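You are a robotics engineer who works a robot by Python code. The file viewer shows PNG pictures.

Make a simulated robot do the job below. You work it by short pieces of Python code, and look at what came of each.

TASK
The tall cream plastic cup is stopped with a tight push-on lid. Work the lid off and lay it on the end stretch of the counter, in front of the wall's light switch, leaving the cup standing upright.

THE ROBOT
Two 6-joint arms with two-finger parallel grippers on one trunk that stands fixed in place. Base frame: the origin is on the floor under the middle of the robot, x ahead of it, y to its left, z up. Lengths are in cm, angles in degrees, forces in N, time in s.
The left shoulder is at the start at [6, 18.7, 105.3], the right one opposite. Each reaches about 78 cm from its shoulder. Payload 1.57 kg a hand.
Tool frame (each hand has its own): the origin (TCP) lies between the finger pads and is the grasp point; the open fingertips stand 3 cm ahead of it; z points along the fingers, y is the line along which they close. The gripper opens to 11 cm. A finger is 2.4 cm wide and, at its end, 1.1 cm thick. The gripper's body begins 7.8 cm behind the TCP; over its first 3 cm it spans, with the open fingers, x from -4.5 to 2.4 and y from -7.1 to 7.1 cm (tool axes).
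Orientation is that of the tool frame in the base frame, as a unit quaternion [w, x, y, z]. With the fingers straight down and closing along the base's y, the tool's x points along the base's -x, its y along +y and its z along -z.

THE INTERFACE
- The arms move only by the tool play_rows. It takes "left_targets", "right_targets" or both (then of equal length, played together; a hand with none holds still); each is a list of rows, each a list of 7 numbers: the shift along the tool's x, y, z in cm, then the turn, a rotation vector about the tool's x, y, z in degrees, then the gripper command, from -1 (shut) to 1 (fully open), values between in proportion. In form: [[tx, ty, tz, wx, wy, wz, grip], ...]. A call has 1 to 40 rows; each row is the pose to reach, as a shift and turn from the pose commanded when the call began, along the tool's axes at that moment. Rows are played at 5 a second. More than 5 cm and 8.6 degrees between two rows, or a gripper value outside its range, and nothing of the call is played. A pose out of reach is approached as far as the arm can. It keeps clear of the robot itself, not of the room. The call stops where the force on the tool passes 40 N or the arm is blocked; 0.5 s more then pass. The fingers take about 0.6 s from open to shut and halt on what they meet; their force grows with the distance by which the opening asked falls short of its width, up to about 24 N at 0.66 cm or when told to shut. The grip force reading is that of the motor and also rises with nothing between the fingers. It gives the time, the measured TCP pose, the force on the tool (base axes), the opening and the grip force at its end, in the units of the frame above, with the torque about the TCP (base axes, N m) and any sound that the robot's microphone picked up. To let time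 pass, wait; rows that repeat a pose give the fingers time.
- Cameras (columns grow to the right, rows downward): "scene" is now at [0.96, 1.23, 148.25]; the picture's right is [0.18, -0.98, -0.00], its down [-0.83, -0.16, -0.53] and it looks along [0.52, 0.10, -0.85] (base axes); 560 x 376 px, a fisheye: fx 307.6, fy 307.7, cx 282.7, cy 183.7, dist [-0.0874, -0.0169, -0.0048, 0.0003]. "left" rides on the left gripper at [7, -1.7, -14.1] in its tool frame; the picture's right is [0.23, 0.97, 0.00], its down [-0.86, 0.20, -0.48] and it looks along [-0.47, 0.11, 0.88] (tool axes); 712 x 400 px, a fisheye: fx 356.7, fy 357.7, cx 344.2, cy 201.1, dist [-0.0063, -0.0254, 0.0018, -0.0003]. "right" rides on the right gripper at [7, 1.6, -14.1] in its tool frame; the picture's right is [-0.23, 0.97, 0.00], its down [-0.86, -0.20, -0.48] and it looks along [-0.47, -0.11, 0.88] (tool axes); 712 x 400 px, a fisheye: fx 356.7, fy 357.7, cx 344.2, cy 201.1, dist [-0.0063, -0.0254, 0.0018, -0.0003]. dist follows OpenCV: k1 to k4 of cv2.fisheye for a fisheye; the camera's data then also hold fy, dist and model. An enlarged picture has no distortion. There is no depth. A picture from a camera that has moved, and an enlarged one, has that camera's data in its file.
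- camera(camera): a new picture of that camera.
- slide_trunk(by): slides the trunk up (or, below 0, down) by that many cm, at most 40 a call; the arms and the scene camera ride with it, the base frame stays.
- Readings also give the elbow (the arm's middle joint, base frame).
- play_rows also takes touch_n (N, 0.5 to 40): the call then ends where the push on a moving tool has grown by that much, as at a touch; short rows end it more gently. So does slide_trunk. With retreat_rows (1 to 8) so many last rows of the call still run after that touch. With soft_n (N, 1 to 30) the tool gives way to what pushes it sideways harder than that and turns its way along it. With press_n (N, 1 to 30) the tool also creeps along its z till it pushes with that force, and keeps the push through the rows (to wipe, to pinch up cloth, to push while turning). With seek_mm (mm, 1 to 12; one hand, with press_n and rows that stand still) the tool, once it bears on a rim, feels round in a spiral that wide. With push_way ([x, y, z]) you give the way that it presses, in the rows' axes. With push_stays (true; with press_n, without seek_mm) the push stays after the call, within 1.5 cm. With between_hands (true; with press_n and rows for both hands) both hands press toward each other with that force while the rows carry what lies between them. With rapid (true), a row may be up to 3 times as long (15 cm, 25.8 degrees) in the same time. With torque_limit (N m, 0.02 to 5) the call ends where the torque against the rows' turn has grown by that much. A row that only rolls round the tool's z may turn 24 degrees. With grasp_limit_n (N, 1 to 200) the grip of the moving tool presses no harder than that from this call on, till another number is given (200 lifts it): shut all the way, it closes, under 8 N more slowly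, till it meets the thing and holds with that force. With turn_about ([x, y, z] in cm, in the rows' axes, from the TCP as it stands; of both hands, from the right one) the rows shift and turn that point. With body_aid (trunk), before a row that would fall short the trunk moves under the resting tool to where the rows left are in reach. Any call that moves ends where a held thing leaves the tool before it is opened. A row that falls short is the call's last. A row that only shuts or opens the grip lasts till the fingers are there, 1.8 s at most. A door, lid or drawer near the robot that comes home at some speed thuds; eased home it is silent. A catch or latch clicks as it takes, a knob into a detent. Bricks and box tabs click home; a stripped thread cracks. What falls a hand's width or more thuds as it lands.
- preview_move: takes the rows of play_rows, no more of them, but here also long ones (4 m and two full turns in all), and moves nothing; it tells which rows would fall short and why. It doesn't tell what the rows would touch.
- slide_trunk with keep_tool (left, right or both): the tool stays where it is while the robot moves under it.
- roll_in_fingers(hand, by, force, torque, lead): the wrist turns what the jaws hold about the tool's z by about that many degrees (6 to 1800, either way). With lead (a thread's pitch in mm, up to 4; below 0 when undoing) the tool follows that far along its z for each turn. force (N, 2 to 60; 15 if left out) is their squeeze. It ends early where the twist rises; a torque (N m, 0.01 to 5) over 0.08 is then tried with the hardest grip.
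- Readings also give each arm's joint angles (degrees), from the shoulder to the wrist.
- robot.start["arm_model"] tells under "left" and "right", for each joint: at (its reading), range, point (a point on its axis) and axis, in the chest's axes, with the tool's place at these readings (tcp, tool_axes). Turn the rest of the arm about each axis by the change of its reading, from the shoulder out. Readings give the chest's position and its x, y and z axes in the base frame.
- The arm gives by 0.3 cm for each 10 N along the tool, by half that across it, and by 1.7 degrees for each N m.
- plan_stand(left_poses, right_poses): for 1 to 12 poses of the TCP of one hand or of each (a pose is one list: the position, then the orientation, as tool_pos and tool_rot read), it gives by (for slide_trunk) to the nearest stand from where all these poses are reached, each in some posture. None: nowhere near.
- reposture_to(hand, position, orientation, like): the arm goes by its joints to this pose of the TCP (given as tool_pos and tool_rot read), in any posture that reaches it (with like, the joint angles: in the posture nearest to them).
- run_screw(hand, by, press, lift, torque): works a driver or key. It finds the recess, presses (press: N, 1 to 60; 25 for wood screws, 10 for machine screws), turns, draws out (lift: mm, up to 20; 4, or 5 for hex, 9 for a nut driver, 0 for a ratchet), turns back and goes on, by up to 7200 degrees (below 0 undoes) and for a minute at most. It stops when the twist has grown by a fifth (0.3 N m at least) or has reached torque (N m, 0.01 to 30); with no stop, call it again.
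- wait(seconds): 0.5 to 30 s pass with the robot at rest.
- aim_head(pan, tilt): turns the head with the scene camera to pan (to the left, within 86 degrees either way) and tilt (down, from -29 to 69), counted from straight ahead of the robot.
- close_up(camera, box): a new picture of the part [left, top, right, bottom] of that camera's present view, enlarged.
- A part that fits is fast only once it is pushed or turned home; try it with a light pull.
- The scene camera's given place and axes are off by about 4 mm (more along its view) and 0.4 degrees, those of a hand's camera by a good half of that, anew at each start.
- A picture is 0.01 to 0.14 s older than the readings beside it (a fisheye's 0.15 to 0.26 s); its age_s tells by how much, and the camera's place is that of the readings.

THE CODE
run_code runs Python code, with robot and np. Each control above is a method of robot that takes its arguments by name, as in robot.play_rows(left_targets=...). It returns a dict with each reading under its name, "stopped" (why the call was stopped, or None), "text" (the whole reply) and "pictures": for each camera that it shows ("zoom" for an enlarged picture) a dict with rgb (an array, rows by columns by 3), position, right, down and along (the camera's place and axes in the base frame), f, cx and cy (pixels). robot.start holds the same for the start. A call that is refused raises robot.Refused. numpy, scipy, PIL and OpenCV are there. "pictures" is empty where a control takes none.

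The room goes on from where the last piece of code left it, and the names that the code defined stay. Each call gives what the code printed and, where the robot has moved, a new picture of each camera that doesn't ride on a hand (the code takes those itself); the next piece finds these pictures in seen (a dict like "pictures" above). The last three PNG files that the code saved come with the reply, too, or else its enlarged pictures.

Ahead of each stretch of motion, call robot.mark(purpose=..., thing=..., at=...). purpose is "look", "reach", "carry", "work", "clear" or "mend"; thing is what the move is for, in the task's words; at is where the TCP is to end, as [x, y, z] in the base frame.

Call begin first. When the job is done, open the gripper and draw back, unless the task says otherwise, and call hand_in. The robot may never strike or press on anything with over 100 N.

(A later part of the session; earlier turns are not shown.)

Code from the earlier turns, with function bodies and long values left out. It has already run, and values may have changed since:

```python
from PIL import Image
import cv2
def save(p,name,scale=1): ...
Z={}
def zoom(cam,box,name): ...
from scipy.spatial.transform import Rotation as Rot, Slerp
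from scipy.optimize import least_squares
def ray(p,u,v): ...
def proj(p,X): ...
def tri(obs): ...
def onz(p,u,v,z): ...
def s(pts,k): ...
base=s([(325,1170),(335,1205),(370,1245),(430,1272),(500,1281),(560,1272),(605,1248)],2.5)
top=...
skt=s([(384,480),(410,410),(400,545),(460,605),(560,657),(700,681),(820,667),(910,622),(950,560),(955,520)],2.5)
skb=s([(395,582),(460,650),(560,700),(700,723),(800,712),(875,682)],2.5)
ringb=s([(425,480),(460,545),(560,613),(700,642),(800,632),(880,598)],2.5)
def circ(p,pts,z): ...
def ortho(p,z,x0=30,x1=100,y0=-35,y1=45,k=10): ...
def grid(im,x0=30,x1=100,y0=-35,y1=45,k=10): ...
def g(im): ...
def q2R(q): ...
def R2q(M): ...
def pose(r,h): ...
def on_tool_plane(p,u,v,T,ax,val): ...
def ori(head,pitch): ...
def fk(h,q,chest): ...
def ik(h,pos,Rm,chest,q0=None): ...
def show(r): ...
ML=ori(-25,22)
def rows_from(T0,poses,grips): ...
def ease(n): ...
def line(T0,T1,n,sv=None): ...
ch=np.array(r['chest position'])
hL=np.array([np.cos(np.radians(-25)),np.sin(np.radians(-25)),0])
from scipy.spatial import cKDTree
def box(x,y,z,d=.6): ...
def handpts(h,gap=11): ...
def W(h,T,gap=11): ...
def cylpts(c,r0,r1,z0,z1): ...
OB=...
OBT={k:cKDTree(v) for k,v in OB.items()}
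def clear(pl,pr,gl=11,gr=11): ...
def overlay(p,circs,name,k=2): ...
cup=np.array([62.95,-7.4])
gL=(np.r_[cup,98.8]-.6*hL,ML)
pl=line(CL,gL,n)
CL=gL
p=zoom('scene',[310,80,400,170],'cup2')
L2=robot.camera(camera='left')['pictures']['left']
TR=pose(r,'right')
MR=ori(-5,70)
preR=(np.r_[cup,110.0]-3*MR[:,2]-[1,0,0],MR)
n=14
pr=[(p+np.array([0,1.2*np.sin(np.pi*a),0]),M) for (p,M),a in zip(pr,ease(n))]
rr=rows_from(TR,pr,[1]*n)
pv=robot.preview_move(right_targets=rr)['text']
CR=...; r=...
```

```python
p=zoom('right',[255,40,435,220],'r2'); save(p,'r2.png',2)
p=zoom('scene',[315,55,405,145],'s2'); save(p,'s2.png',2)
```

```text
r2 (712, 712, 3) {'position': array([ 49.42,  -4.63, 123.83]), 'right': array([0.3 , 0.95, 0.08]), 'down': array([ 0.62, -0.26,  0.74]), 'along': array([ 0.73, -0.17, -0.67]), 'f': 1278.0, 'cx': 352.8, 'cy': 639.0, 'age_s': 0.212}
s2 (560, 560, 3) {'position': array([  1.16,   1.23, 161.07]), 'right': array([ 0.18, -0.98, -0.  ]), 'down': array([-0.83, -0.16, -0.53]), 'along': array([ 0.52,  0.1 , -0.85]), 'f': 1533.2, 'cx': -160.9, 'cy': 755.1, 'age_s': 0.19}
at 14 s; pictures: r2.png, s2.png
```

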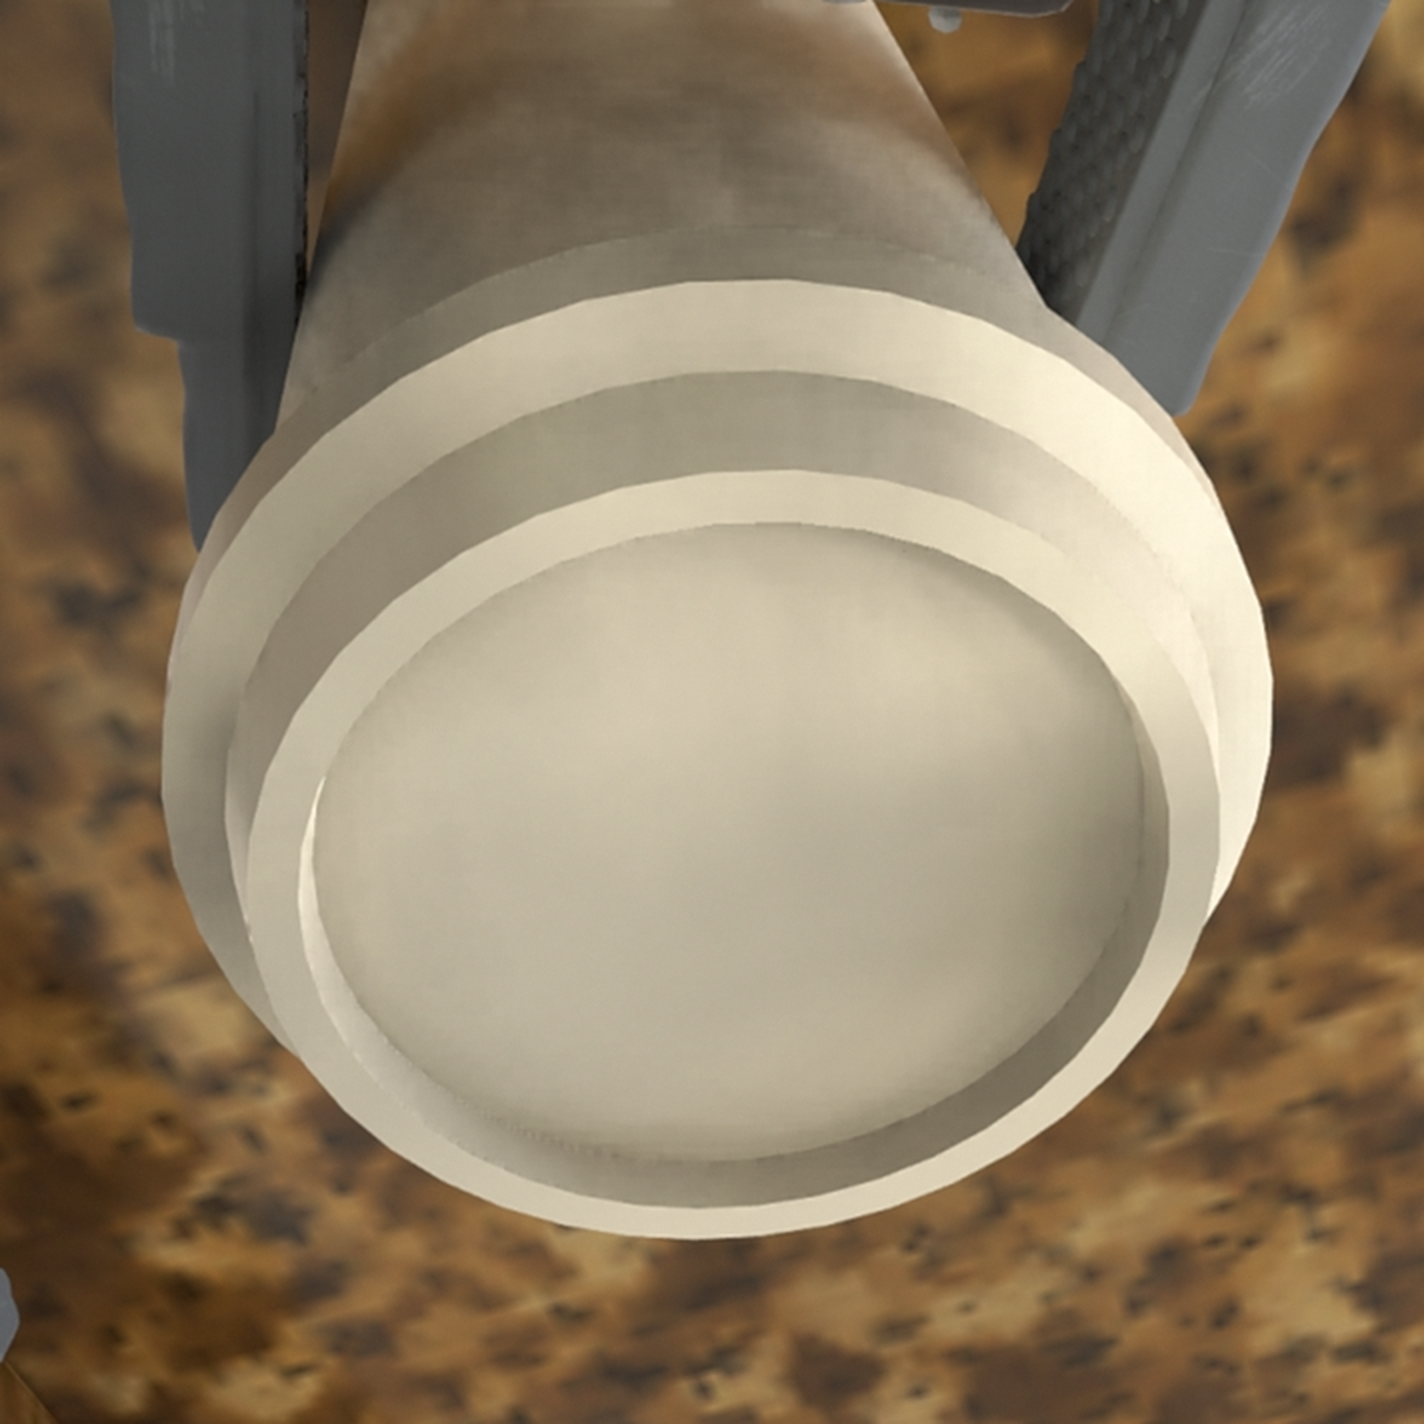

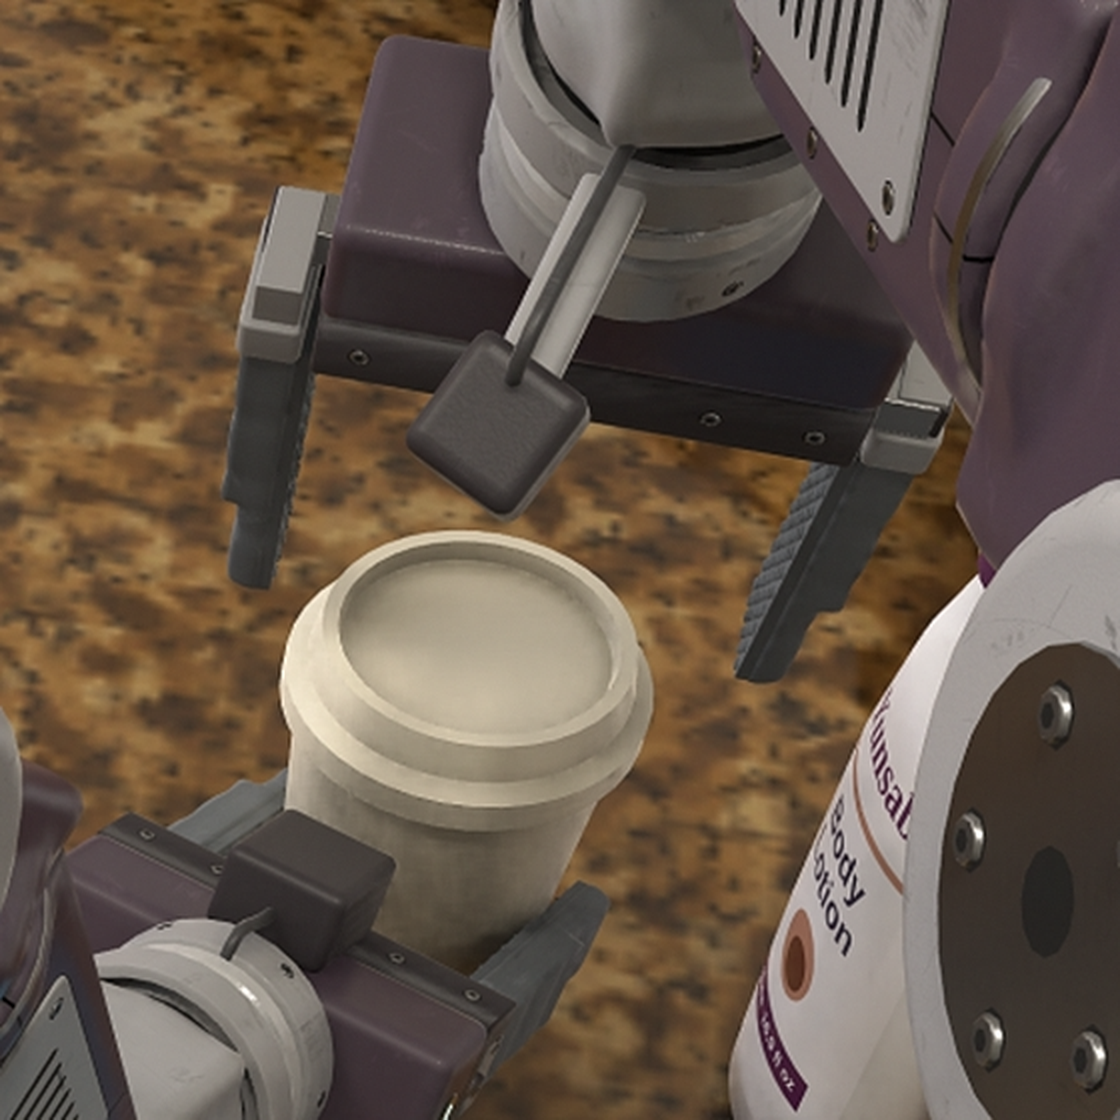

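```python
p=Z['r2']
top2=s([(248,870),(270,765),(345,645),(480,545),(630,487),(790,470),(940,495),(1060,550),(1220,810),(1205,925),(1115,1070),(920,1197),(700,1239),(500,1205),(345,1110),(280,1020)],2)
skt2=s([(163,780),(175,660),(245,520),(400,380),(590,300),(790,280),(980,320),(1130,410),(1230,535),(1273,690),(1255,825),(185,895),(250,1005)],2)
skb2=s([(215,520),(280,425),(400,322),(540,258),(720,226),(880,240),(1050,310)],2)
rb2=s([(226,790),(260,655),(370,520),(570,402),(780,371),(950,405),(1080,475)],2)
for rs in [4.55,4.6,4.66,4.7]:
    def res(a):
        out=[]
        for pts,z,r_ in [(top2,a[2],a[3]),(skt2,a[4],rs),(skb2,a[5],rs),(rb2,a[6],a[7])]:
            Q=np.array([onz(p,u,v,z)[:2] for u,v in pts]); out+=list(np.linalg.norm(Q-a[:2],axis=1)-r_)
        return out
    f=least_squares(res,[63,-7,107.6,3.8,106.4,105.6,106.4,3.9]); print(rs,f.x,np.abs(f.fun).max())
c=Z['cup0']
for zc in [91.5,91.7]:
    def res(a):
        out=[]
        for pts,z,r_ in [(base,zc,a[2]),(top,a[3],a[4]),(skt,a[5],a[6]),(skb,a[7],a[6]),(ringb,a[9],a[8])]:
            Q=np.array([onz(c,u,v,z)[:2] for u,v in pts]); out+=list(np.linalg.norm(Q-a[:2],axis=1)-r_)
        return out
    f=least_squares(res,[62,-10,3,108,3.5,107,4,106,3.6,107]); print(zc,f.x,np.abs(f.fun).max())
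```

```text
4.55 [ 62.38  -7.09 108.16   3.84 106.87 106.07 107.21   4.04] 0.042139605368939126
4.6 [ 62.52  -7.12 107.99   3.88 106.69 105.87 107.03   4.08] 0.04260267797504458
4.66 [ 62.69  -7.15 107.78   3.93 106.46 105.64 106.81   4.13] 0.04315836508234483
4.7 [ 62.81  -7.17 107.64   3.96 106.31 105.48 106.66   4.17] 0.04352882314139528
91.5 [ 62.56  -7.65   2.99 107.68   3.83 106.35   4.62 105.59   4.08 106.69] 0.14043199630680148
91.7 [ 62.35  -7.61   2.98 107.83   3.82 106.5    4.61 105.74   4.07 106.84] 0.1399370820163246
at 14 s; pictures: none, as the robot has not moved
```

```python
lid=np.array([62.7,-7.17,106.1])
gR=(lid-MR[:,2]*2.2+[0.08,0,0],MR); print(gR[0],gR[0]+3*MR[:,2])
n=6; pr=line(CR,gR,n)
robot.mark(purpose='reach',thing='push-on lid',at=list(map(float,gR[0])))
r=robot.play_rows(right_targets=rows_from(CR,pr+[gR],[1]*n+[-1]),left_targets=[[0,0,0,0,0,0,-1]]*(n+1),grasp_limit_n=30); show(r); CR=gR
p=zoom('right',[200,50,500,300],'r3')
p=zoom('scene',[315,65,405,155],'s3'); save(p,'s3.png',2)
```

```text
[ 62.03  -7.1  108.17] [ 63.05  -7.19 105.35]
stopped: None
clock: 16.9
left_tool_pos: [62.47, -7.09, 99.13]
left_tool_rot: [0.546, 0.18, 0.809, -0.121]
left_wrist_force: [-1.0, -2.3, -0.5]
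left_wrist_torque: [0.06, -0.05, 0.02]
left_finger_gap: 7.19
left_grasp_force: 23.5
left_joint angles: [-24.5, 58.9, 0.0, 97.6, -0.7, -44.7, 0.2]
left_elbow: [29.94, 7.78, 130.08]
right_tool_pos: [61.77, -7.24, 108.24]
right_tool_rot: [0.172, 0.043, 0.984, -0.005]
right_wrist_force: [1.6, 1.6, -0.4]
right_wrist_torque: [0.06, -0.01, -0.01]
right_finger_gap: 9.19
right_grasp_force: 24.1
right_joint angles: [-14.5, 48.9, 0.0, 55.7, -7.6, 56.6, 22.7]
right_elbow: [29.15, -12.63, 134.33]
left joints allow a turn about the tool's z of: [170.0, -170.0]
right joints allow a turn about the tool's z of: [150.0, -190.0]
trunk travel left (down, up): [-71.1, 27.9]
chest position: [0.3, -0.05, 118.19]
chest axes: [[1.0, 0.0, -0.0022], [0.0, 1.0, 0.0003], [0.0022, -0.0003, 1.0]]
head pan, tilt: [10.6, 58.0]
r3 (712, 712, 3) {'position': array([ 50.58,  -4.64, 119.1 ]), 'right': array([0.3 , 0.95, 0.08]), 'down': array([ 0.62, -0.26,  0.74]), 'along': array([ 0.72, -0.17, -0.67]), 'f': 738.5, 'cx': 340.0, 'cy': 423.0, 'age_s': 0.221}
s3 (560, 560, 3) {'position': array([  1.18,   1.22, 161.07]), 'right': array([ 0.18, -0.98, -0.  ]), 'down': array([-0.83, -0.16, -0.53]), 'along': array([ 0.52,  0.1 , -0.85]), 'f': 1574.5, 'cx': -166.8, 'cy': 706.0, 'age_s': 0.199}
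at 17 s; pictures: scene, r3.png, s3.png
```

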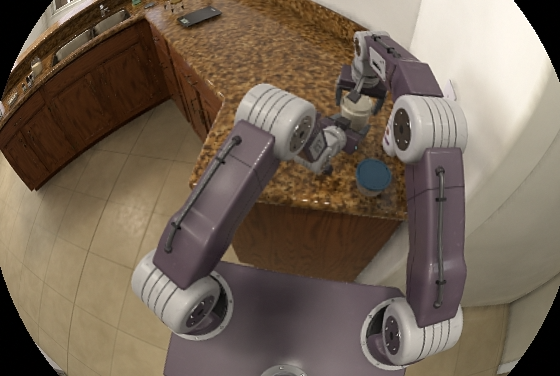

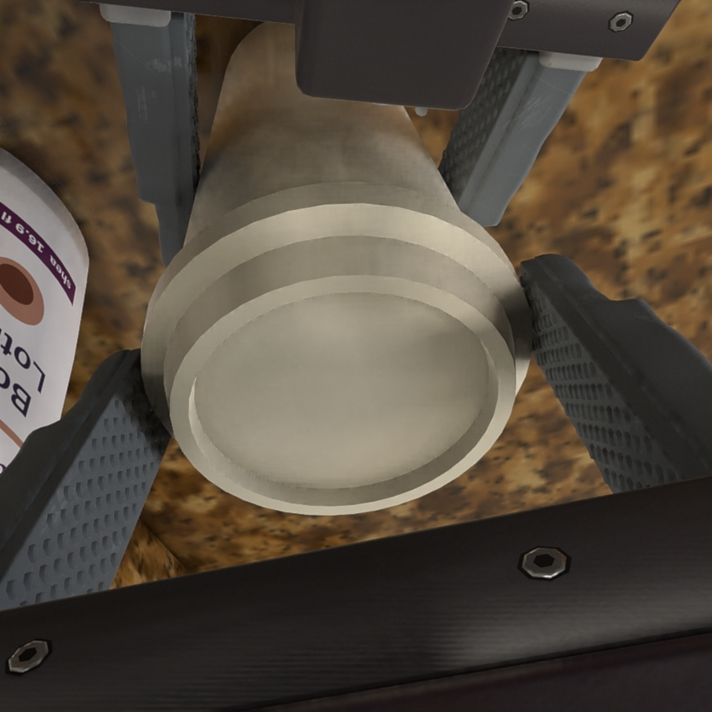

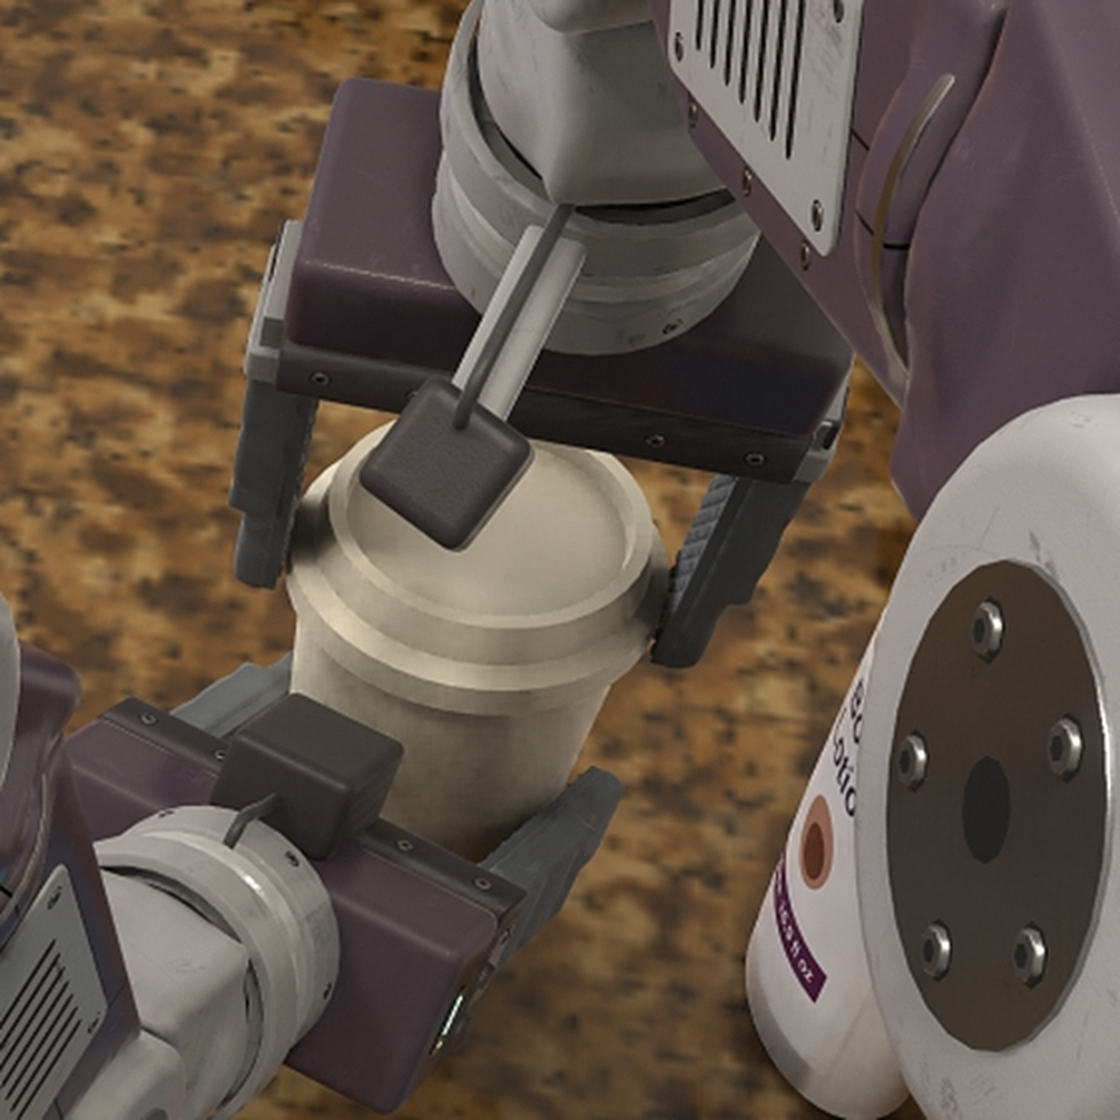

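```python
def Rz(a): return Rot.from_rotvec([0,0,np.radians(a)]).as_matrix()
def lidpose(dz,tw,roll=0):
    Q=Rz(tw); hd=np.radians(-5+tw); Q=Rot.from_rotvec(np.radians(roll)*np.array([np.cos(hd),np.sin(hd),0])).as_matrix()@Q
    return (lid+Q@(gR[0]-lid)+[0,0,dz],Q@MR)
n=7
pr=[lidpose(0.9*a,-10*a) for a in np.arange(1,n+1)/n]
robot.mark(purpose='work',thing='push-on lid',at=list(map(float,lidpose(3,-15)[0])))
r=robot.play_rows(right_targets=rows_from(CR,pr,[-1]*n)); show(r); CR=pr[-1]
p=zoom('right',[200,50,500,300],'r4')
p=zoom('scene',[315,65,405,155],'s4'); save(p,'s4.png',2)
L3=robot.camera(camera='left')['pictures']['left']; save(L3,'left.png',1.5)
```

```text
stopped: None
clock: 18.6
left_tool_pos: [62.5, -7.04, 99.12]
left_tool_rot: [0.546, 0.179, 0.81, -0.122]
left_wrist_force: [0.1, 0.2, -0.6]
left_wrist_torque: [-0.03, 0.02, 0.01]
left_finger_gap: 7.19
left_grasp_force: 23.3
left_joint angles: [-24.4, 58.9, 0.0, 97.6, -0.8, -44.7, 0.4]
left_elbow: [30.2, 8.25, 129.83]
right_tool_pos: [61.99, -6.97, 109.17]
right_tool_rot: [0.172, 0.129, 0.976, -0.023]
right_wrist_force: [0.2, 0.7, 0.3]
right_wrist_torque: [0.0, -0.03, 0.01]
right_finger_gap: 9.19
right_grasp_force: 23.6
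right_joint angles: [-16.3, 50.9, 0.0, 49.9, -11.6, 62.3, 35.2]
right_elbow: [29.26, -12.03, 133.51]
right joints allow a turn about the tool's z of: [130.0, -200.0]
trunk travel left (down, up): [-71.1, 27.9]
chest position: [0.32, -0.03, 118.19]
chest axes: [[1.0, 0.0, -0.0023], [0.0, 1.0, 0.0002], [0.0023, -0.0002, 1.0]]
head pan, tilt: [10.6, 58.0]
heard: pop
r4 (712, 712, 3) {'position': array([ 51.36,  -2.42, 120.14]), 'right': array([0.46, 0.89, 0.08]), 'down': array([ 0.57, -0.36,  0.74]), 'along': array([ 0.68, -0.3 , -0.67]), 'f': 738.5, 'cx': 340.0, 'cy': 423.0, 'age_s': 0.194}
s4 (560, 560, 3) {'position': array([  1.19,   1.25, 161.07]), 'right': array([ 0.18, -0.98, -0.  ]), 'down': array([-0.83, -0.16, -0.53]), 'along': array([ 0.52,  0.1 , -0.85]), 'f': 1574.5, 'cx': -166.8, 'cy': 706.0, 'age_s': 0.205}
at 19 s; pictures: scene, r4.png, s4.png, left.png
```

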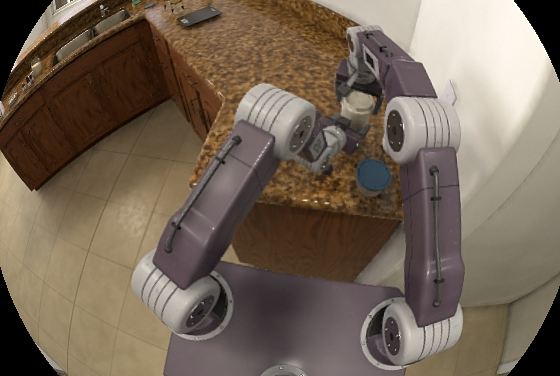

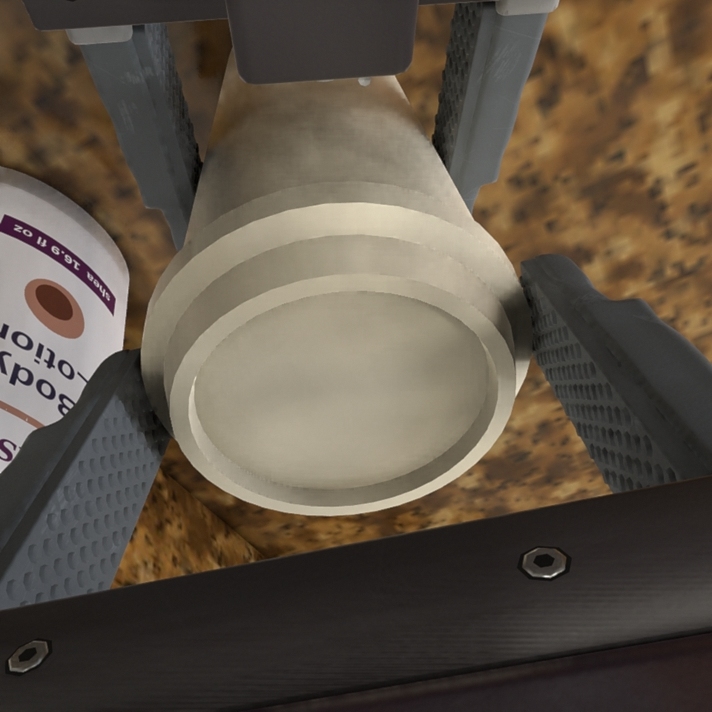

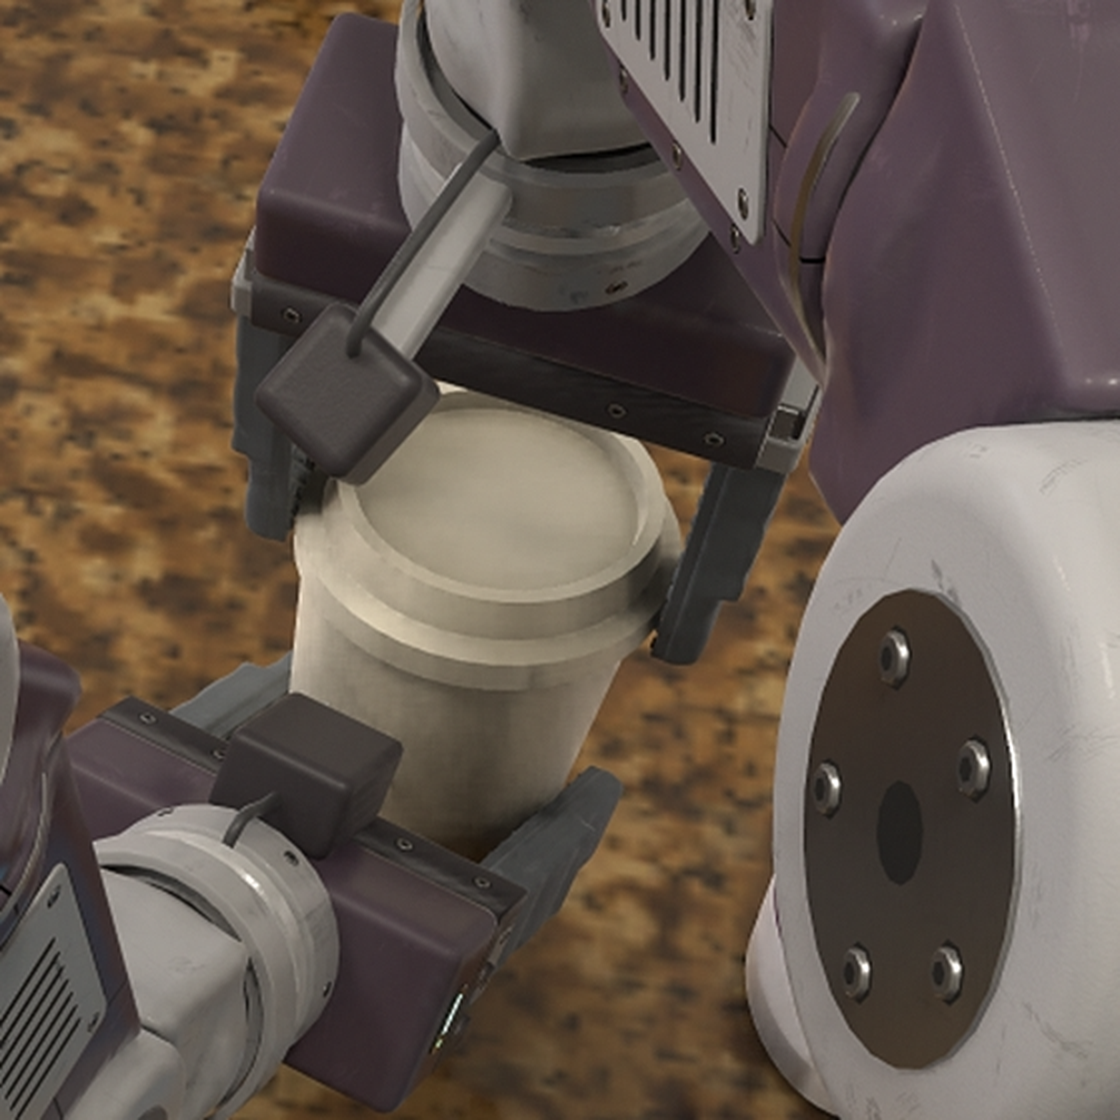

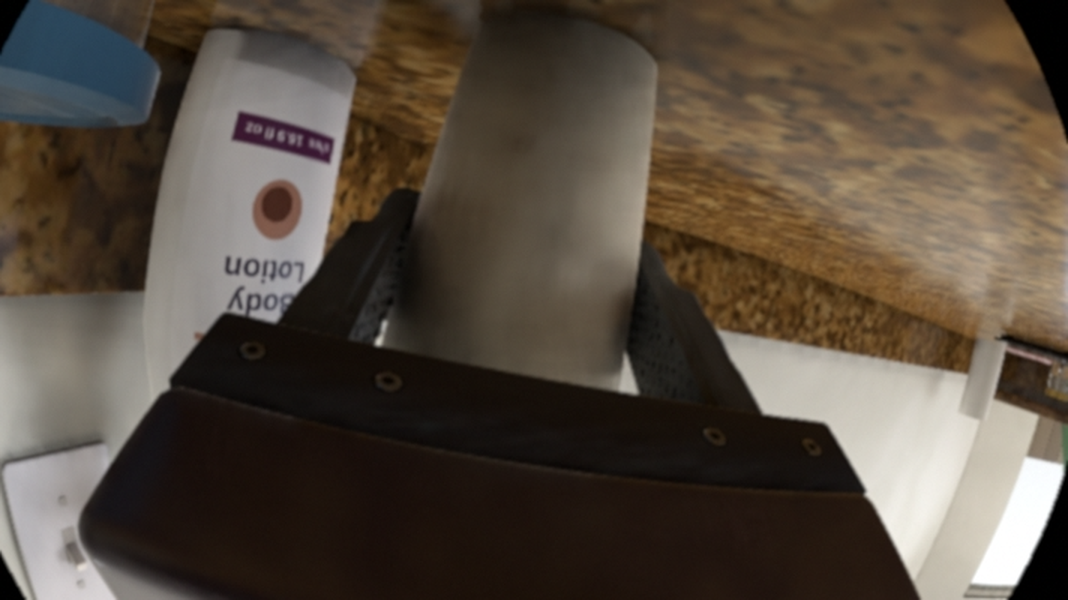

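```python
up=lidpose(3.8,-10)
n=5; pr=line(CR,up,n); rr=rows_from(CR,pr,[-1]*n)
pv=robot.preview_move(right_targets=rr)['text']; print(pv)
if 'every row' in pv:
    robot.mark(purpose='work',thing='push-on lid',at=list(map(float,up[0])))
    r=robot.play_rows(right_targets=rr); show(r); CR=up
    p=zoom('scene',[315,65,405,155],'s5'); save(p,'s5.png',2)
    R2=robot.camera(camera='right')['pictures']['right']; save(R2,'right.png',1.5)
    L4=robot.camera(camera='left')['pictures']['left']; save(L4,'left.png',1.5)
# plan the left hand's way out
def bez(P,t):
    P=[np.array(p,float) for p in P]
    while len(P)>1: P=[a*(1-t)+b*t for a,b in zip(P[:-1],P[1:])]
    return P[0]
n=16; plo=[]
for a in ease(n):
    p=bez([CL[0],CL[0]-14*hL+[0,0,3],[48,2,105],[47,24,108]],a)
    az=np.degrees(np.arctan2(p[1]-18.7,p[0]-6))
    plo.append((p,ori(az-0.38*(1-a),22+23*(1-(1-a)**2))))
clear(plo,[CR]*n,11,9.2)
print(robot.preview_move(left_targets=rows_from(CL,plo,[1]*n))['text'])
```

```text
every row is in reach
stopped: None
clock: 20.0
left_tool_pos: [62.49, -7.05, 99.12]
left_tool_rot: [0.546, 0.179, 0.81, -0.122]
left_wrist_force: [0.3, 0.1, -0.9]
left_wrist_torque: [-0.01, 0.01, 0.02]
left_finger_gap: 7.19
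left_grasp_force: 24.2
left_joint angles: [-24.4, 58.9, 0.0, 97.6, -0.8, -44.7, 0.4]
left_elbow: [30.2, 8.25, 129.83]
right_tool_pos: [61.8, -7.05, 112.08]
right_tool_rot: [0.172, 0.129, 0.976, -0.023]
right_wrist_force: [1.1, -0.1, 0.6]
right_wrist_torque: [-0.03, -0.01, -0.02]
right_finger_gap: 9.19
right_grasp_force: 23.9
right_joint angles: [-16.2, 51.1, 0.0, 42.9, -11.0, 69.0, 33.6]
right_elbow: [29.7, -11.8, 133.54]
right joints allow a turn about the tool's z of: [130.0, -200.0]
trunk travel left (down, up): [-71.1, 27.9]
chest position: [0.31, -0.04, 118.19]
chest axes: [[1.0, 0.0, -0.0022], [0.0, 1.0, 0.0002], [0.0022, -0.0002, 1.0]]
head pan, tilt: [10.6, 58.0]
s5 (560, 560, 3) {'position': array([  1.18,   1.24, 161.07]), 'right': array([ 0.18, -0.98, -0.  ]), 'down': array([-0.83, -0.16, -0.53]), 'along': array([ 0.52,  0.1 , -0.85]), 'f': 1574.5, 'cx': -166.8, 'cy': 706.0, 'age_s': 0.193}
[61.98 -6.95 98.9 ] [ 62.05  -6.99 111.97] LR 5.0 L {'cup': 1.7, 'tub': 3.4, 'bottle': 3.1} z2.7 R {'cup': 1.3, 'tub': 14.4, 'bottle': 3.2} y-14.3
[60.83 -6.4  99.19] [ 62.05  -6.99 111.97] LR 5.8 L {'cup': 1.7, 'tub': 3.7, 'bottle': 3.7} z3.4 R {'cup': 1.3, 'tub': 14.4, 'bottle': 3.2} y-14.3
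[59.17 -5.56 99.64] [ 62.05  -6.99 111.97] LR 7.1 L {'cup': 1.8, 'tub': 3.5, 'bottle': 4.5} z4.4 R {'cup': 1.3, 'tub': 14.4, 'bottle': 3.2} y-14.3
[ 57.22  -4.49 100.22] [ 62.05  -6.99 111.97] LR 8.2 L {'cup': 2.3, 'tub': 3.1, 'bottle': 6.0} z5.7 R {'cup': 1.3, 'tub': 14.4, 'bottle': 3.2} y-14.3
[ 55.22  -3.2  100.91] [ 62.05  -6.99 111.97] LR 8.2 L {'cup': 3.4, 'tub': 2.8, 'bottle': 8.0} z6.7 R {'cup': 1.3, 'tub': 14.4, 'bottle': 3.2} y-14.3
[ 53.33  -1.66 101.7 ] [ 62.05  -6.99 111.97] LR 8.1 L {'cup': 4.8, 'tub': 3.0, 'bottle': 10.3} z7.4 R {'cup': 1.3, 'tub': 14.4, 'bottle': 3.2} y-14.3
[ 51.68   0.18 102.53] [ 62.05  -6.99 111.97] LR 8.2 L {'cup': 6.4, 'tub': 4.1, 'bottle': 12.7} z8.2 R {'cup': 1.3, 'tub': 14.4, 'bottle': 3.2} y-14.3
[ 50.32   2.4  103.4 ] [ 62.05  -6.99 111.97] LR 8.6 L {'cup': 7.9, 'tub': 6.0, 'bottle': 15.2} z9.0 R {'cup': 1.3, 'tub': 14.4, 'bottle': 3.2} y-14.3
[ 49.27   5.03 104.27] [ 62.05  -6.99 111.97] LR 8.7 L {'cup': 9.2, 'tub': 8.4, 'bottle': 17.8} z9.8 R {'cup': 1.3, 'tub': 14.4, 'bottle': 3.2} y-14.3
[ 48.49   8.07 105.1 ] [ 62.05  -6.99 111.97] LR 8.6 L {'cup': 10.6, 'tub': 11.4, 'bottle': 20.7} z10.6 R {'cup': 1.3, 'tub': 14.4, 'bottle': 3.2} y-14.3
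[ 47.94  11.45 105.89] [ 62.05  -6.99 111.97] LR 9.0 L {'cup': 12.5, 'tub': 14.7, 'bottle': 23.8} z11.4 R {'cup': 1.3, 'tub': 14.4, 'bottle': 3.2} y-14.3
[ 47.56  14.98 106.58] [ 62.05  -6.99 111.97] LR 10.5 L {'cup': 15.0, 'tub': 18.2, 'bottle': 27.2} z12.1 R {'cup': 1.3, 'tub': 14.4, 'bottle': 3.2} y-14.3
[ 47.3   18.37 107.16] [ 62.05  -6.99 111.97] LR 12.7 L {'cup': 17.6, 'tub': 21.6, 'bottle': 30.5} z12.6 R {'cup': 1.3, 'tub': 14.4, 'bottle': 3.2} y-14.3
[ 47.13  21.27 107.61] [ 62.05  -6.99 111.97] LR 14.8 L {'cup': 20.1, 'tub': 24.6, 'bottle': 33.4} z13.1 R {'cup': 1.3, 'tub': 14.4, 'bottle': 3.2} y-14.3
[ 47.03  23.27 107.9 ] [ 62.05  -6.99 111.97] LR 16.4 L {'cup': 21.9, 'tub': 26.7, 'bottle': 35.5} z13.4 R {'cup': 1.3, 'tub': 14.4, 'bottle': 3.2} y-14.3
[ 47.  24. 108.] [ 62.05  -6.99 111.97] LR 17.0 L {'cup': 22.6, 'tub': 27.4, 'bottle': 36.2} z13.5 R {'cup': 1.3, 'tub': 14.4, 'bottle': 3.2} y-14.3
every row is in reach
at 20 s; pictures: scene, s5.png, right.png, left.png
```

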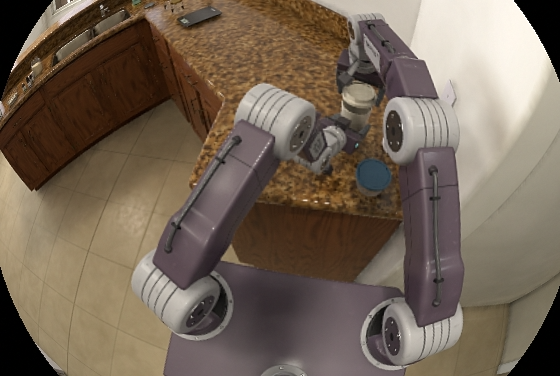

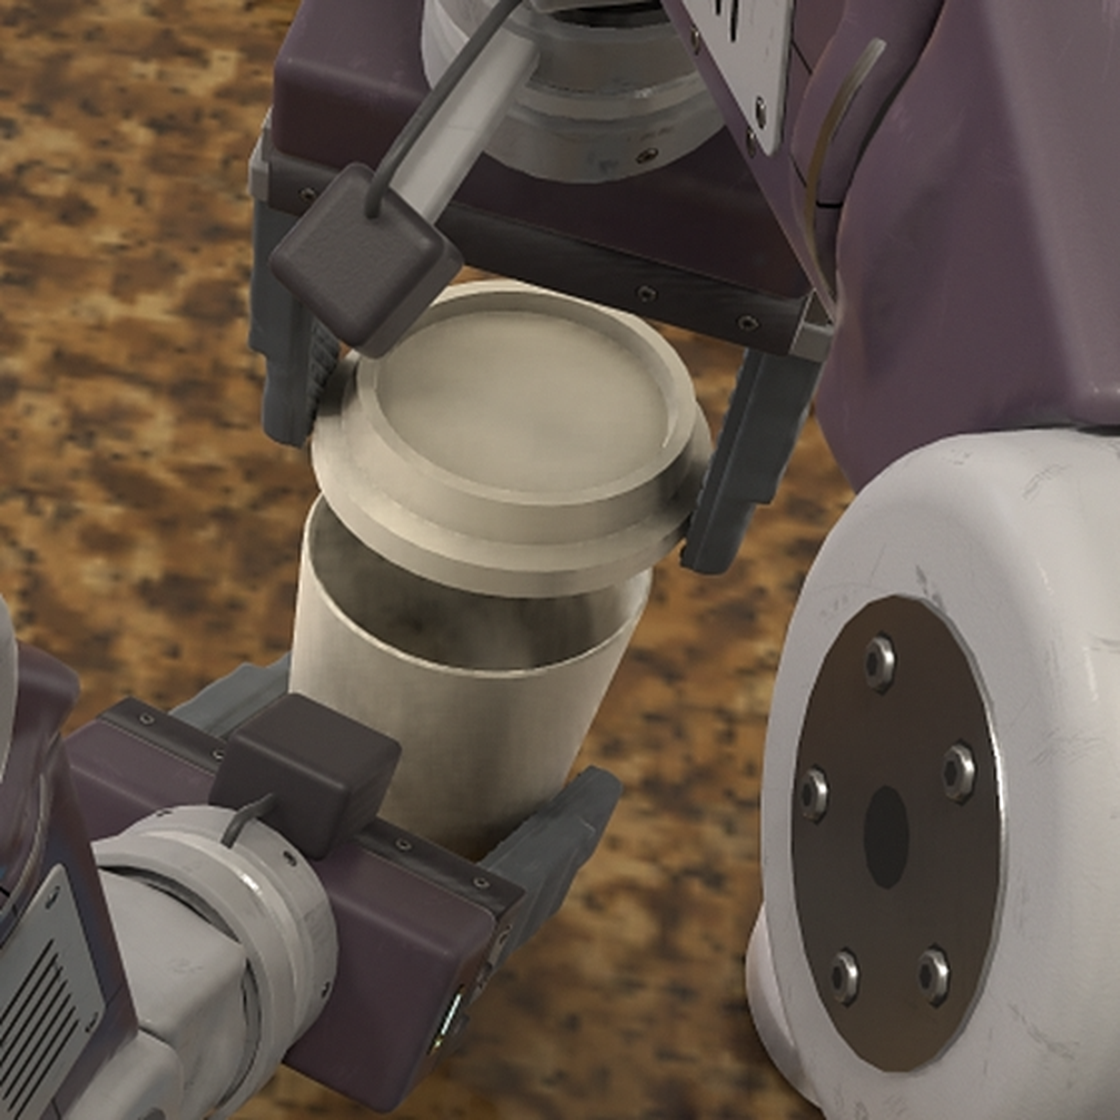

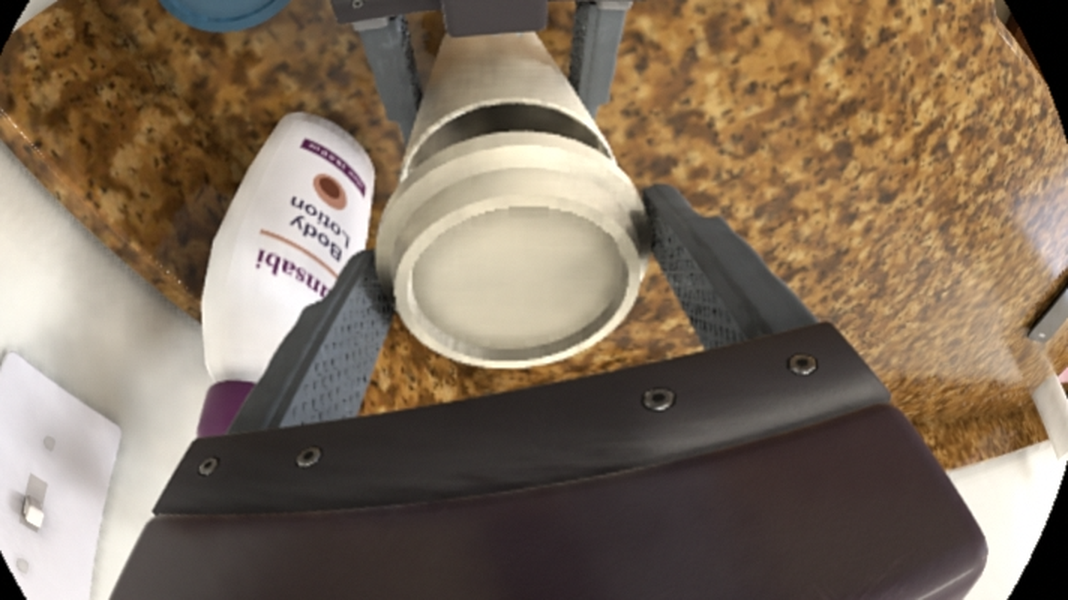

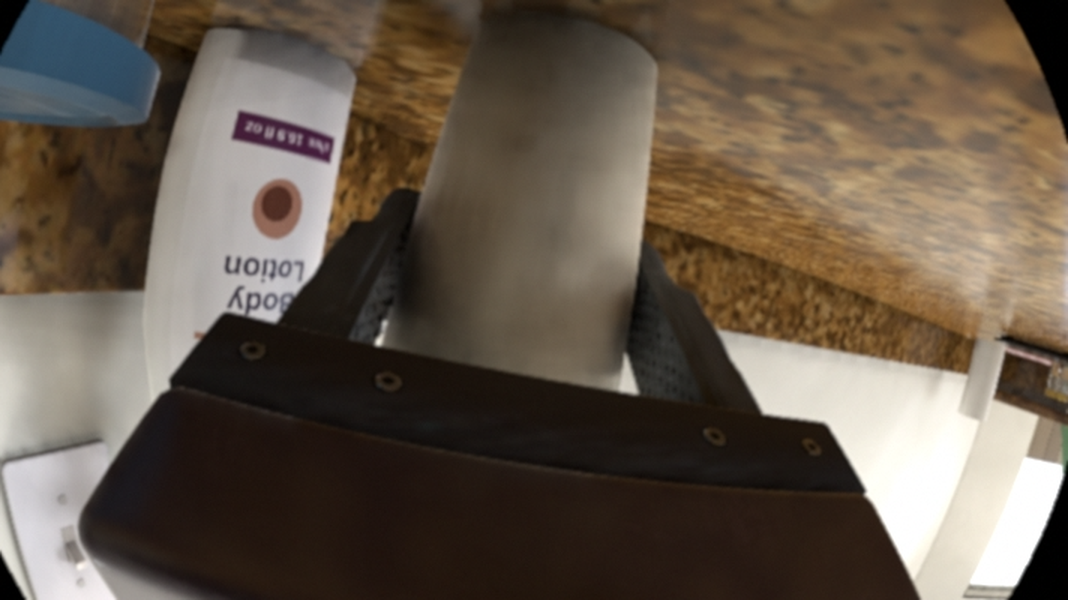

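```python
robot.mark(purpose='clear',thing='tall cream plastic cup',at=[47,24,108])
r=robot.play_rows(left_targets=rows_from(CL,[CL]+plo,[1]*(len(plo)+1))); show(r); CL=plo[-1]
print('switch toggle',tri([(R2,36/1.5,505/1.5),(L4,73/1.5,547/1.5)]))
OB['cup']=cylpts(cup,3,4.3,91.5,106.5); OBT['cup']=cKDTree(OB['cup'])
def held(c,hd):
    Q=Rz(hd+5); return (np.array(c)+Q@(gR[0]-lid),Q@MR)
goal=np.array([56.0,4.5]); hg=-15
for hg in [-15,0]:
    n=15; prc=[held(bez([lid+[0,0,3.8],[*(goal+[0,1]),112.5],[*goal,108],[*goal,93.9]],a),-15+(hg+15)*a) for a in ease(n)]
    clear([CL]*n,prc,11,9.2)
    print(robot.preview_move(right_targets=rows_from(CR,prc,[-1]*n))['text'], ik('right',*prc[-1],ch,r['right_joint angles']))
```

```text
stopped: None
clock: 25.2
left_tool_pos: [46.99, 24.07, 108.23]
left_tool_rot: [0.38, -0.059, 0.923, 0.022]
left_wrist_force: [-0.2, -0.1, 0.7]
left_wrist_torque: [-0.01, -0.02, 0.01]
left_finger_gap: 11.01
left_grasp_force: 0.0
left_joint angles: [7.6, 10.6, 0.0, 139.5, -1.5, -15.0, 1.3]
left_elbow: [14.48, 19.84, 145.6]
right_tool_pos: [62.01, -6.97, 112.1]
right_tool_rot: [0.172, 0.129, 0.976, -0.023]
right_wrist_force: [0.1, -0.2, 0.3]
right_wrist_torque: [-0.02, -0.01, 0.0]
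right_finger_gap: 9.19
right_grasp_force: 23.9
right_joint angles: [-16.2, 51.1, 0.0, 43.0, -11.0, 68.9, 33.6]
right_elbow: [29.7, -11.8, 133.54]
left joints allow a turn about the tool's z of: [170.0, -170.0]
trunk travel left (down, up): [-71.1, 27.9]
chest position: [0.25, 0.18, 118.03]
chest axes: [[1.0, 0.0, -0.0016], [0.0, 1.0, -0.0005], [0.0016, 0.0005, 1.0]]
head pan, tilt: [10.6, 58.0]
switch toggle (array([ 56.73, -27.56, 118.39]), [array([4.6, 1.6]), array([-3.2,  1. ])])
[ 47.  24. 108.] [ 61.8   -6.51 112.06] LR 16.5 L {'cup': 23.1, 'tub': 27.4, 'bottle': 36.2} z13.5 R {'cup': 2.3, 'tub': 14.4, 'bottle': 3.7} y-13.8
[ 47.  24. 108.] [ 61.12  -5.24 112.3 ] LR 15.2 L {'cup': 23.1, 'tub': 27.4, 'bottle': 36.2} z13.5 R {'cup': 2.6, 'tub': 14.4, 'bottle': 5.1} y-12.5
[ 47.  24. 108.] [ 60.17  -3.46 112.55] LR 13.3 L {'cup': 23.1, 'tub': 27.4, 'bottle': 36.2} z13.5 R {'cup': 2.8, 'tub': 14.5, 'bottle': 7.1} y-10.7
[ 47.  24. 108.] [ 59.11  -1.5  112.67] LR 11.1 L {'cup': 23.1, 'tub': 27.4, 'bottle': 36.2} z13.5 R {'cup': 3.1, 'tub': 14.6, 'bottle': 9.3} y-8.8
[ 47.  24. 108.] [ 58.08   0.36 112.51] LR 9.0 L {'cup': 23.1, 'tub': 27.4, 'bottle': 36.2} z13.5 R {'cup': 3.5, 'tub': 14.6, 'bottle': 11.4} y-6.9
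[ 47.  24. 108.] [ 57.18   1.95 111.96] LR 7.2 L {'cup': 23.1, 'tub': 27.4, 'bottle': 36.2} z13.5 R {'cup': 3.5, 'tub': 14.4, 'bottle': 13.2} y-5.3
[ 47.  24. 108.] [ 56.47   3.15 110.94] LR 5.7 L {'cup': 23.1, 'tub': 27.4, 'bottle': 36.2} z13.5 R {'cup': 3.5, 'tub': 13.9, 'bottle': 14.6} y-4.1
[ 47.  24. 108.] [ 55.96   3.95 109.4 ] LR 4.6 L {'cup': 23.1, 'tub': 27.4, 'bottle': 36.2} z13.5 R {'cup': 3.7, 'tub': 12.9, 'bottle': 15.5} y-3.3
[ 47.  24. 108.] [ 55.64   4.41 107.4 ] LR 3.9 L {'cup': 23.1, 'tub': 27.4, 'bottle': 36.2} z13.5 R {'cup': 4.3, 'tub': 11.7, 'bottle': 15.9} y-2.8
[ 47.  24. 108.] [ 55.47   4.63 105.04] LR 3.6 L {'cup': 23.1, 'tub': 27.4, 'bottle': 36.2} z13.5 R {'cup': 4.8, 'tub': 10.4, 'bottle': 16.2} y-2.6
[ 47.  24. 108.] [ 55.39   4.69 102.51] LR 3.5 L {'cup': 23.1, 'tub': 27.4, 'bottle': 36.2} z13.5 R {'cup': 5.1, 'tub': 9.3, 'bottle': 16.1} y-2.6
[ 47.  24. 108.] [ 55.36   4.7  100.06] LR 3.5 L {'cup': 23.1, 'tub': 27.4, 'bottle': 36.2} z13.5 R {'cup': 5.3, 'tub': 8.8, 'bottle': 16.0} y-2.6
[ 47.  24. 108.] [55.35  4.69 97.96] LR 3.6 L {'cup': 23.1, 'tub': 27.4, 'bottle': 36.2} z13.5 R {'cup': 5.0, 'tub': 8.7, 'bottle': 16.0} y-2.6
[ 47.  24. 108.] [55.35  4.68 96.5 ] LR 3.9 L {'cup': 23.1, 'tub': 27.4, 'bottle': 36.2} z13.5 R {'cup': 5.1, 'tub': 8.7, 'bottle': 16.0} y-2.6
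[ 47.  24. 108.] [55.35  4.68 95.97] LR 3.9 L {'cup': 23.1, 'tub': 27.4, 'bottle': 36.2} z13.5 R {'cup': 5.1, 'tub': 8.7, 'bottle': 16.0} y-2.6
every row is in reach (array([-31.71,  58.34,   0.  ,  66.37, -21.23,  43.31,  60.72]), np.float64(2.0242216552735073e-14))
[ 47.  24. 108.] [ 61.8   -6.51 112.06] LR 16.5 L {'cup': 23.1, 'tub': 27.4, 'bottle': 36.2} z13.5 R {'cup': 2.3, 'tub': 14.4, 'bottle': 3.7} y-13.8
[ 47.  24. 108.] [ 61.12  -5.25 112.3 ] LR 15.3 L {'cup': 23.1, 'tub': 27.4, 'bottle': 36.2} z13.5 R {'cup': 2.6, 'tub': 14.4, 'bottle': 5.1} y-12.5
[ 47.  24. 108.] [ 60.17  -3.48 112.55] LR 13.5 L {'cup': 23.1, 'tub': 27.4, 'bottle': 36.2} z13.5 R {'cup': 2.8, 'tub': 14.5, 'bottle': 7.0} y-10.7
[ 47.  24. 108.] [ 59.1   -1.53 112.67] LR 11.6 L {'cup': 23.1, 'tub': 27.4, 'bottle': 36.2} z13.5 R {'cup': 3.0, 'tub': 14.6, 'bottle': 9.2} y-8.8
[ 47.  24. 108.] [ 58.06   0.32 112.51] LR 9.8 L {'cup': 23.1, 'tub': 27.4, 'bottle': 36.2} z13.5 R {'cup': 3.3, 'tub': 14.7, 'bottle': 11.2} y-6.9
[ 47.  24. 108.] [ 57.16   1.89 111.96] LR 8.3 L {'cup': 23.1, 'tub': 27.4, 'bottle': 36.2} z13.5 R {'cup': 3.3, 'tub': 14.5, 'bottle': 13.0} y-5.4
[ 47.  24. 108.] [ 56.45   3.07 110.94] LR 7.2 L {'cup': 23.1, 'tub': 27.4, 'bottle': 36.2} z13.5 R {'cup': 3.0, 'tub': 14.0, 'bottle': 14.4} y-4.2
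[ 47.  24. 108.] [ 55.94   3.86 109.4 ] LR 6.7 L {'cup': 23.1, 'tub': 27.4, 'bottle': 36.2} z13.5 R {'cup': 3.0, 'tub': 13.1, 'bottle': 14.9} y-3.4
[ 47.  24. 108.] [ 55.62   4.3  107.4 ] LR 6.5 L {'cup': 23.1, 'tub': 27.4, 'bottle': 36.2} z13.5 R {'cup': 3.5, 'tub': 11.8, 'bottle': 15.3} y-2.9
[ 47.  24. 108.] [ 55.45   4.5  105.04] LR 5.8 L {'cup': 23.1, 'tub': 27.4, 'bottle': 36.2} z13.5 R {'cup': 3.9, 'tub': 10.5, 'bottle': 15.5} y-2.7
[ 47.  24. 108.] [ 55.36   4.55 102.51] LR 5.4 L {'cup': 23.1, 'tub': 27.4, 'bottle': 36.2} z13.5 R {'cup': 4.2, 'tub': 9.5, 'bottle': 15.6} y-2.6
[ 47.  24. 108.] [ 55.34   4.54 100.06] LR 5.2 L {'cup': 23.1, 'tub': 27.4, 'bottle': 36.2} z13.5 R {'cup': 4.3, 'tub': 9.1, 'bottle': 15.6} y-2.6
[ 47.  24. 108.] [55.33  4.52 97.96] LR 5.2 L {'cup': 23.1, 'tub': 27.4, 'bottle': 36.2} z13.5 R {'cup': 3.5, 'tub': 8.7, 'bottle': 15.6} y-2.6
[ 47.  24. 108.] [55.33  4.51 96.5 ] LR 5.3 L {'cup': 23.1, 'tub': 27.4, 'bottle': 36.2} z13.5 R {'cup': 3.5, 'tub': 8.5, 'bottle': 15.6} y-2.6
[ 47.  24. 108.] [55.33  4.51 95.97] LR 5.3 L {'cup': 23.1, 'tub': 27.4, 'bottle': 36.2} z13.5 R {'cup': 3.6, 'tub': 8.4, 'bottle': 15.6} y-2.6
every row is in reach (array([-29.5 ,  55.27,   0.  ,  73.01, -16.87,  35.36,  41.89]), np.float64(1.795530279970436e-14))
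at 25 s; pictures: scene
```

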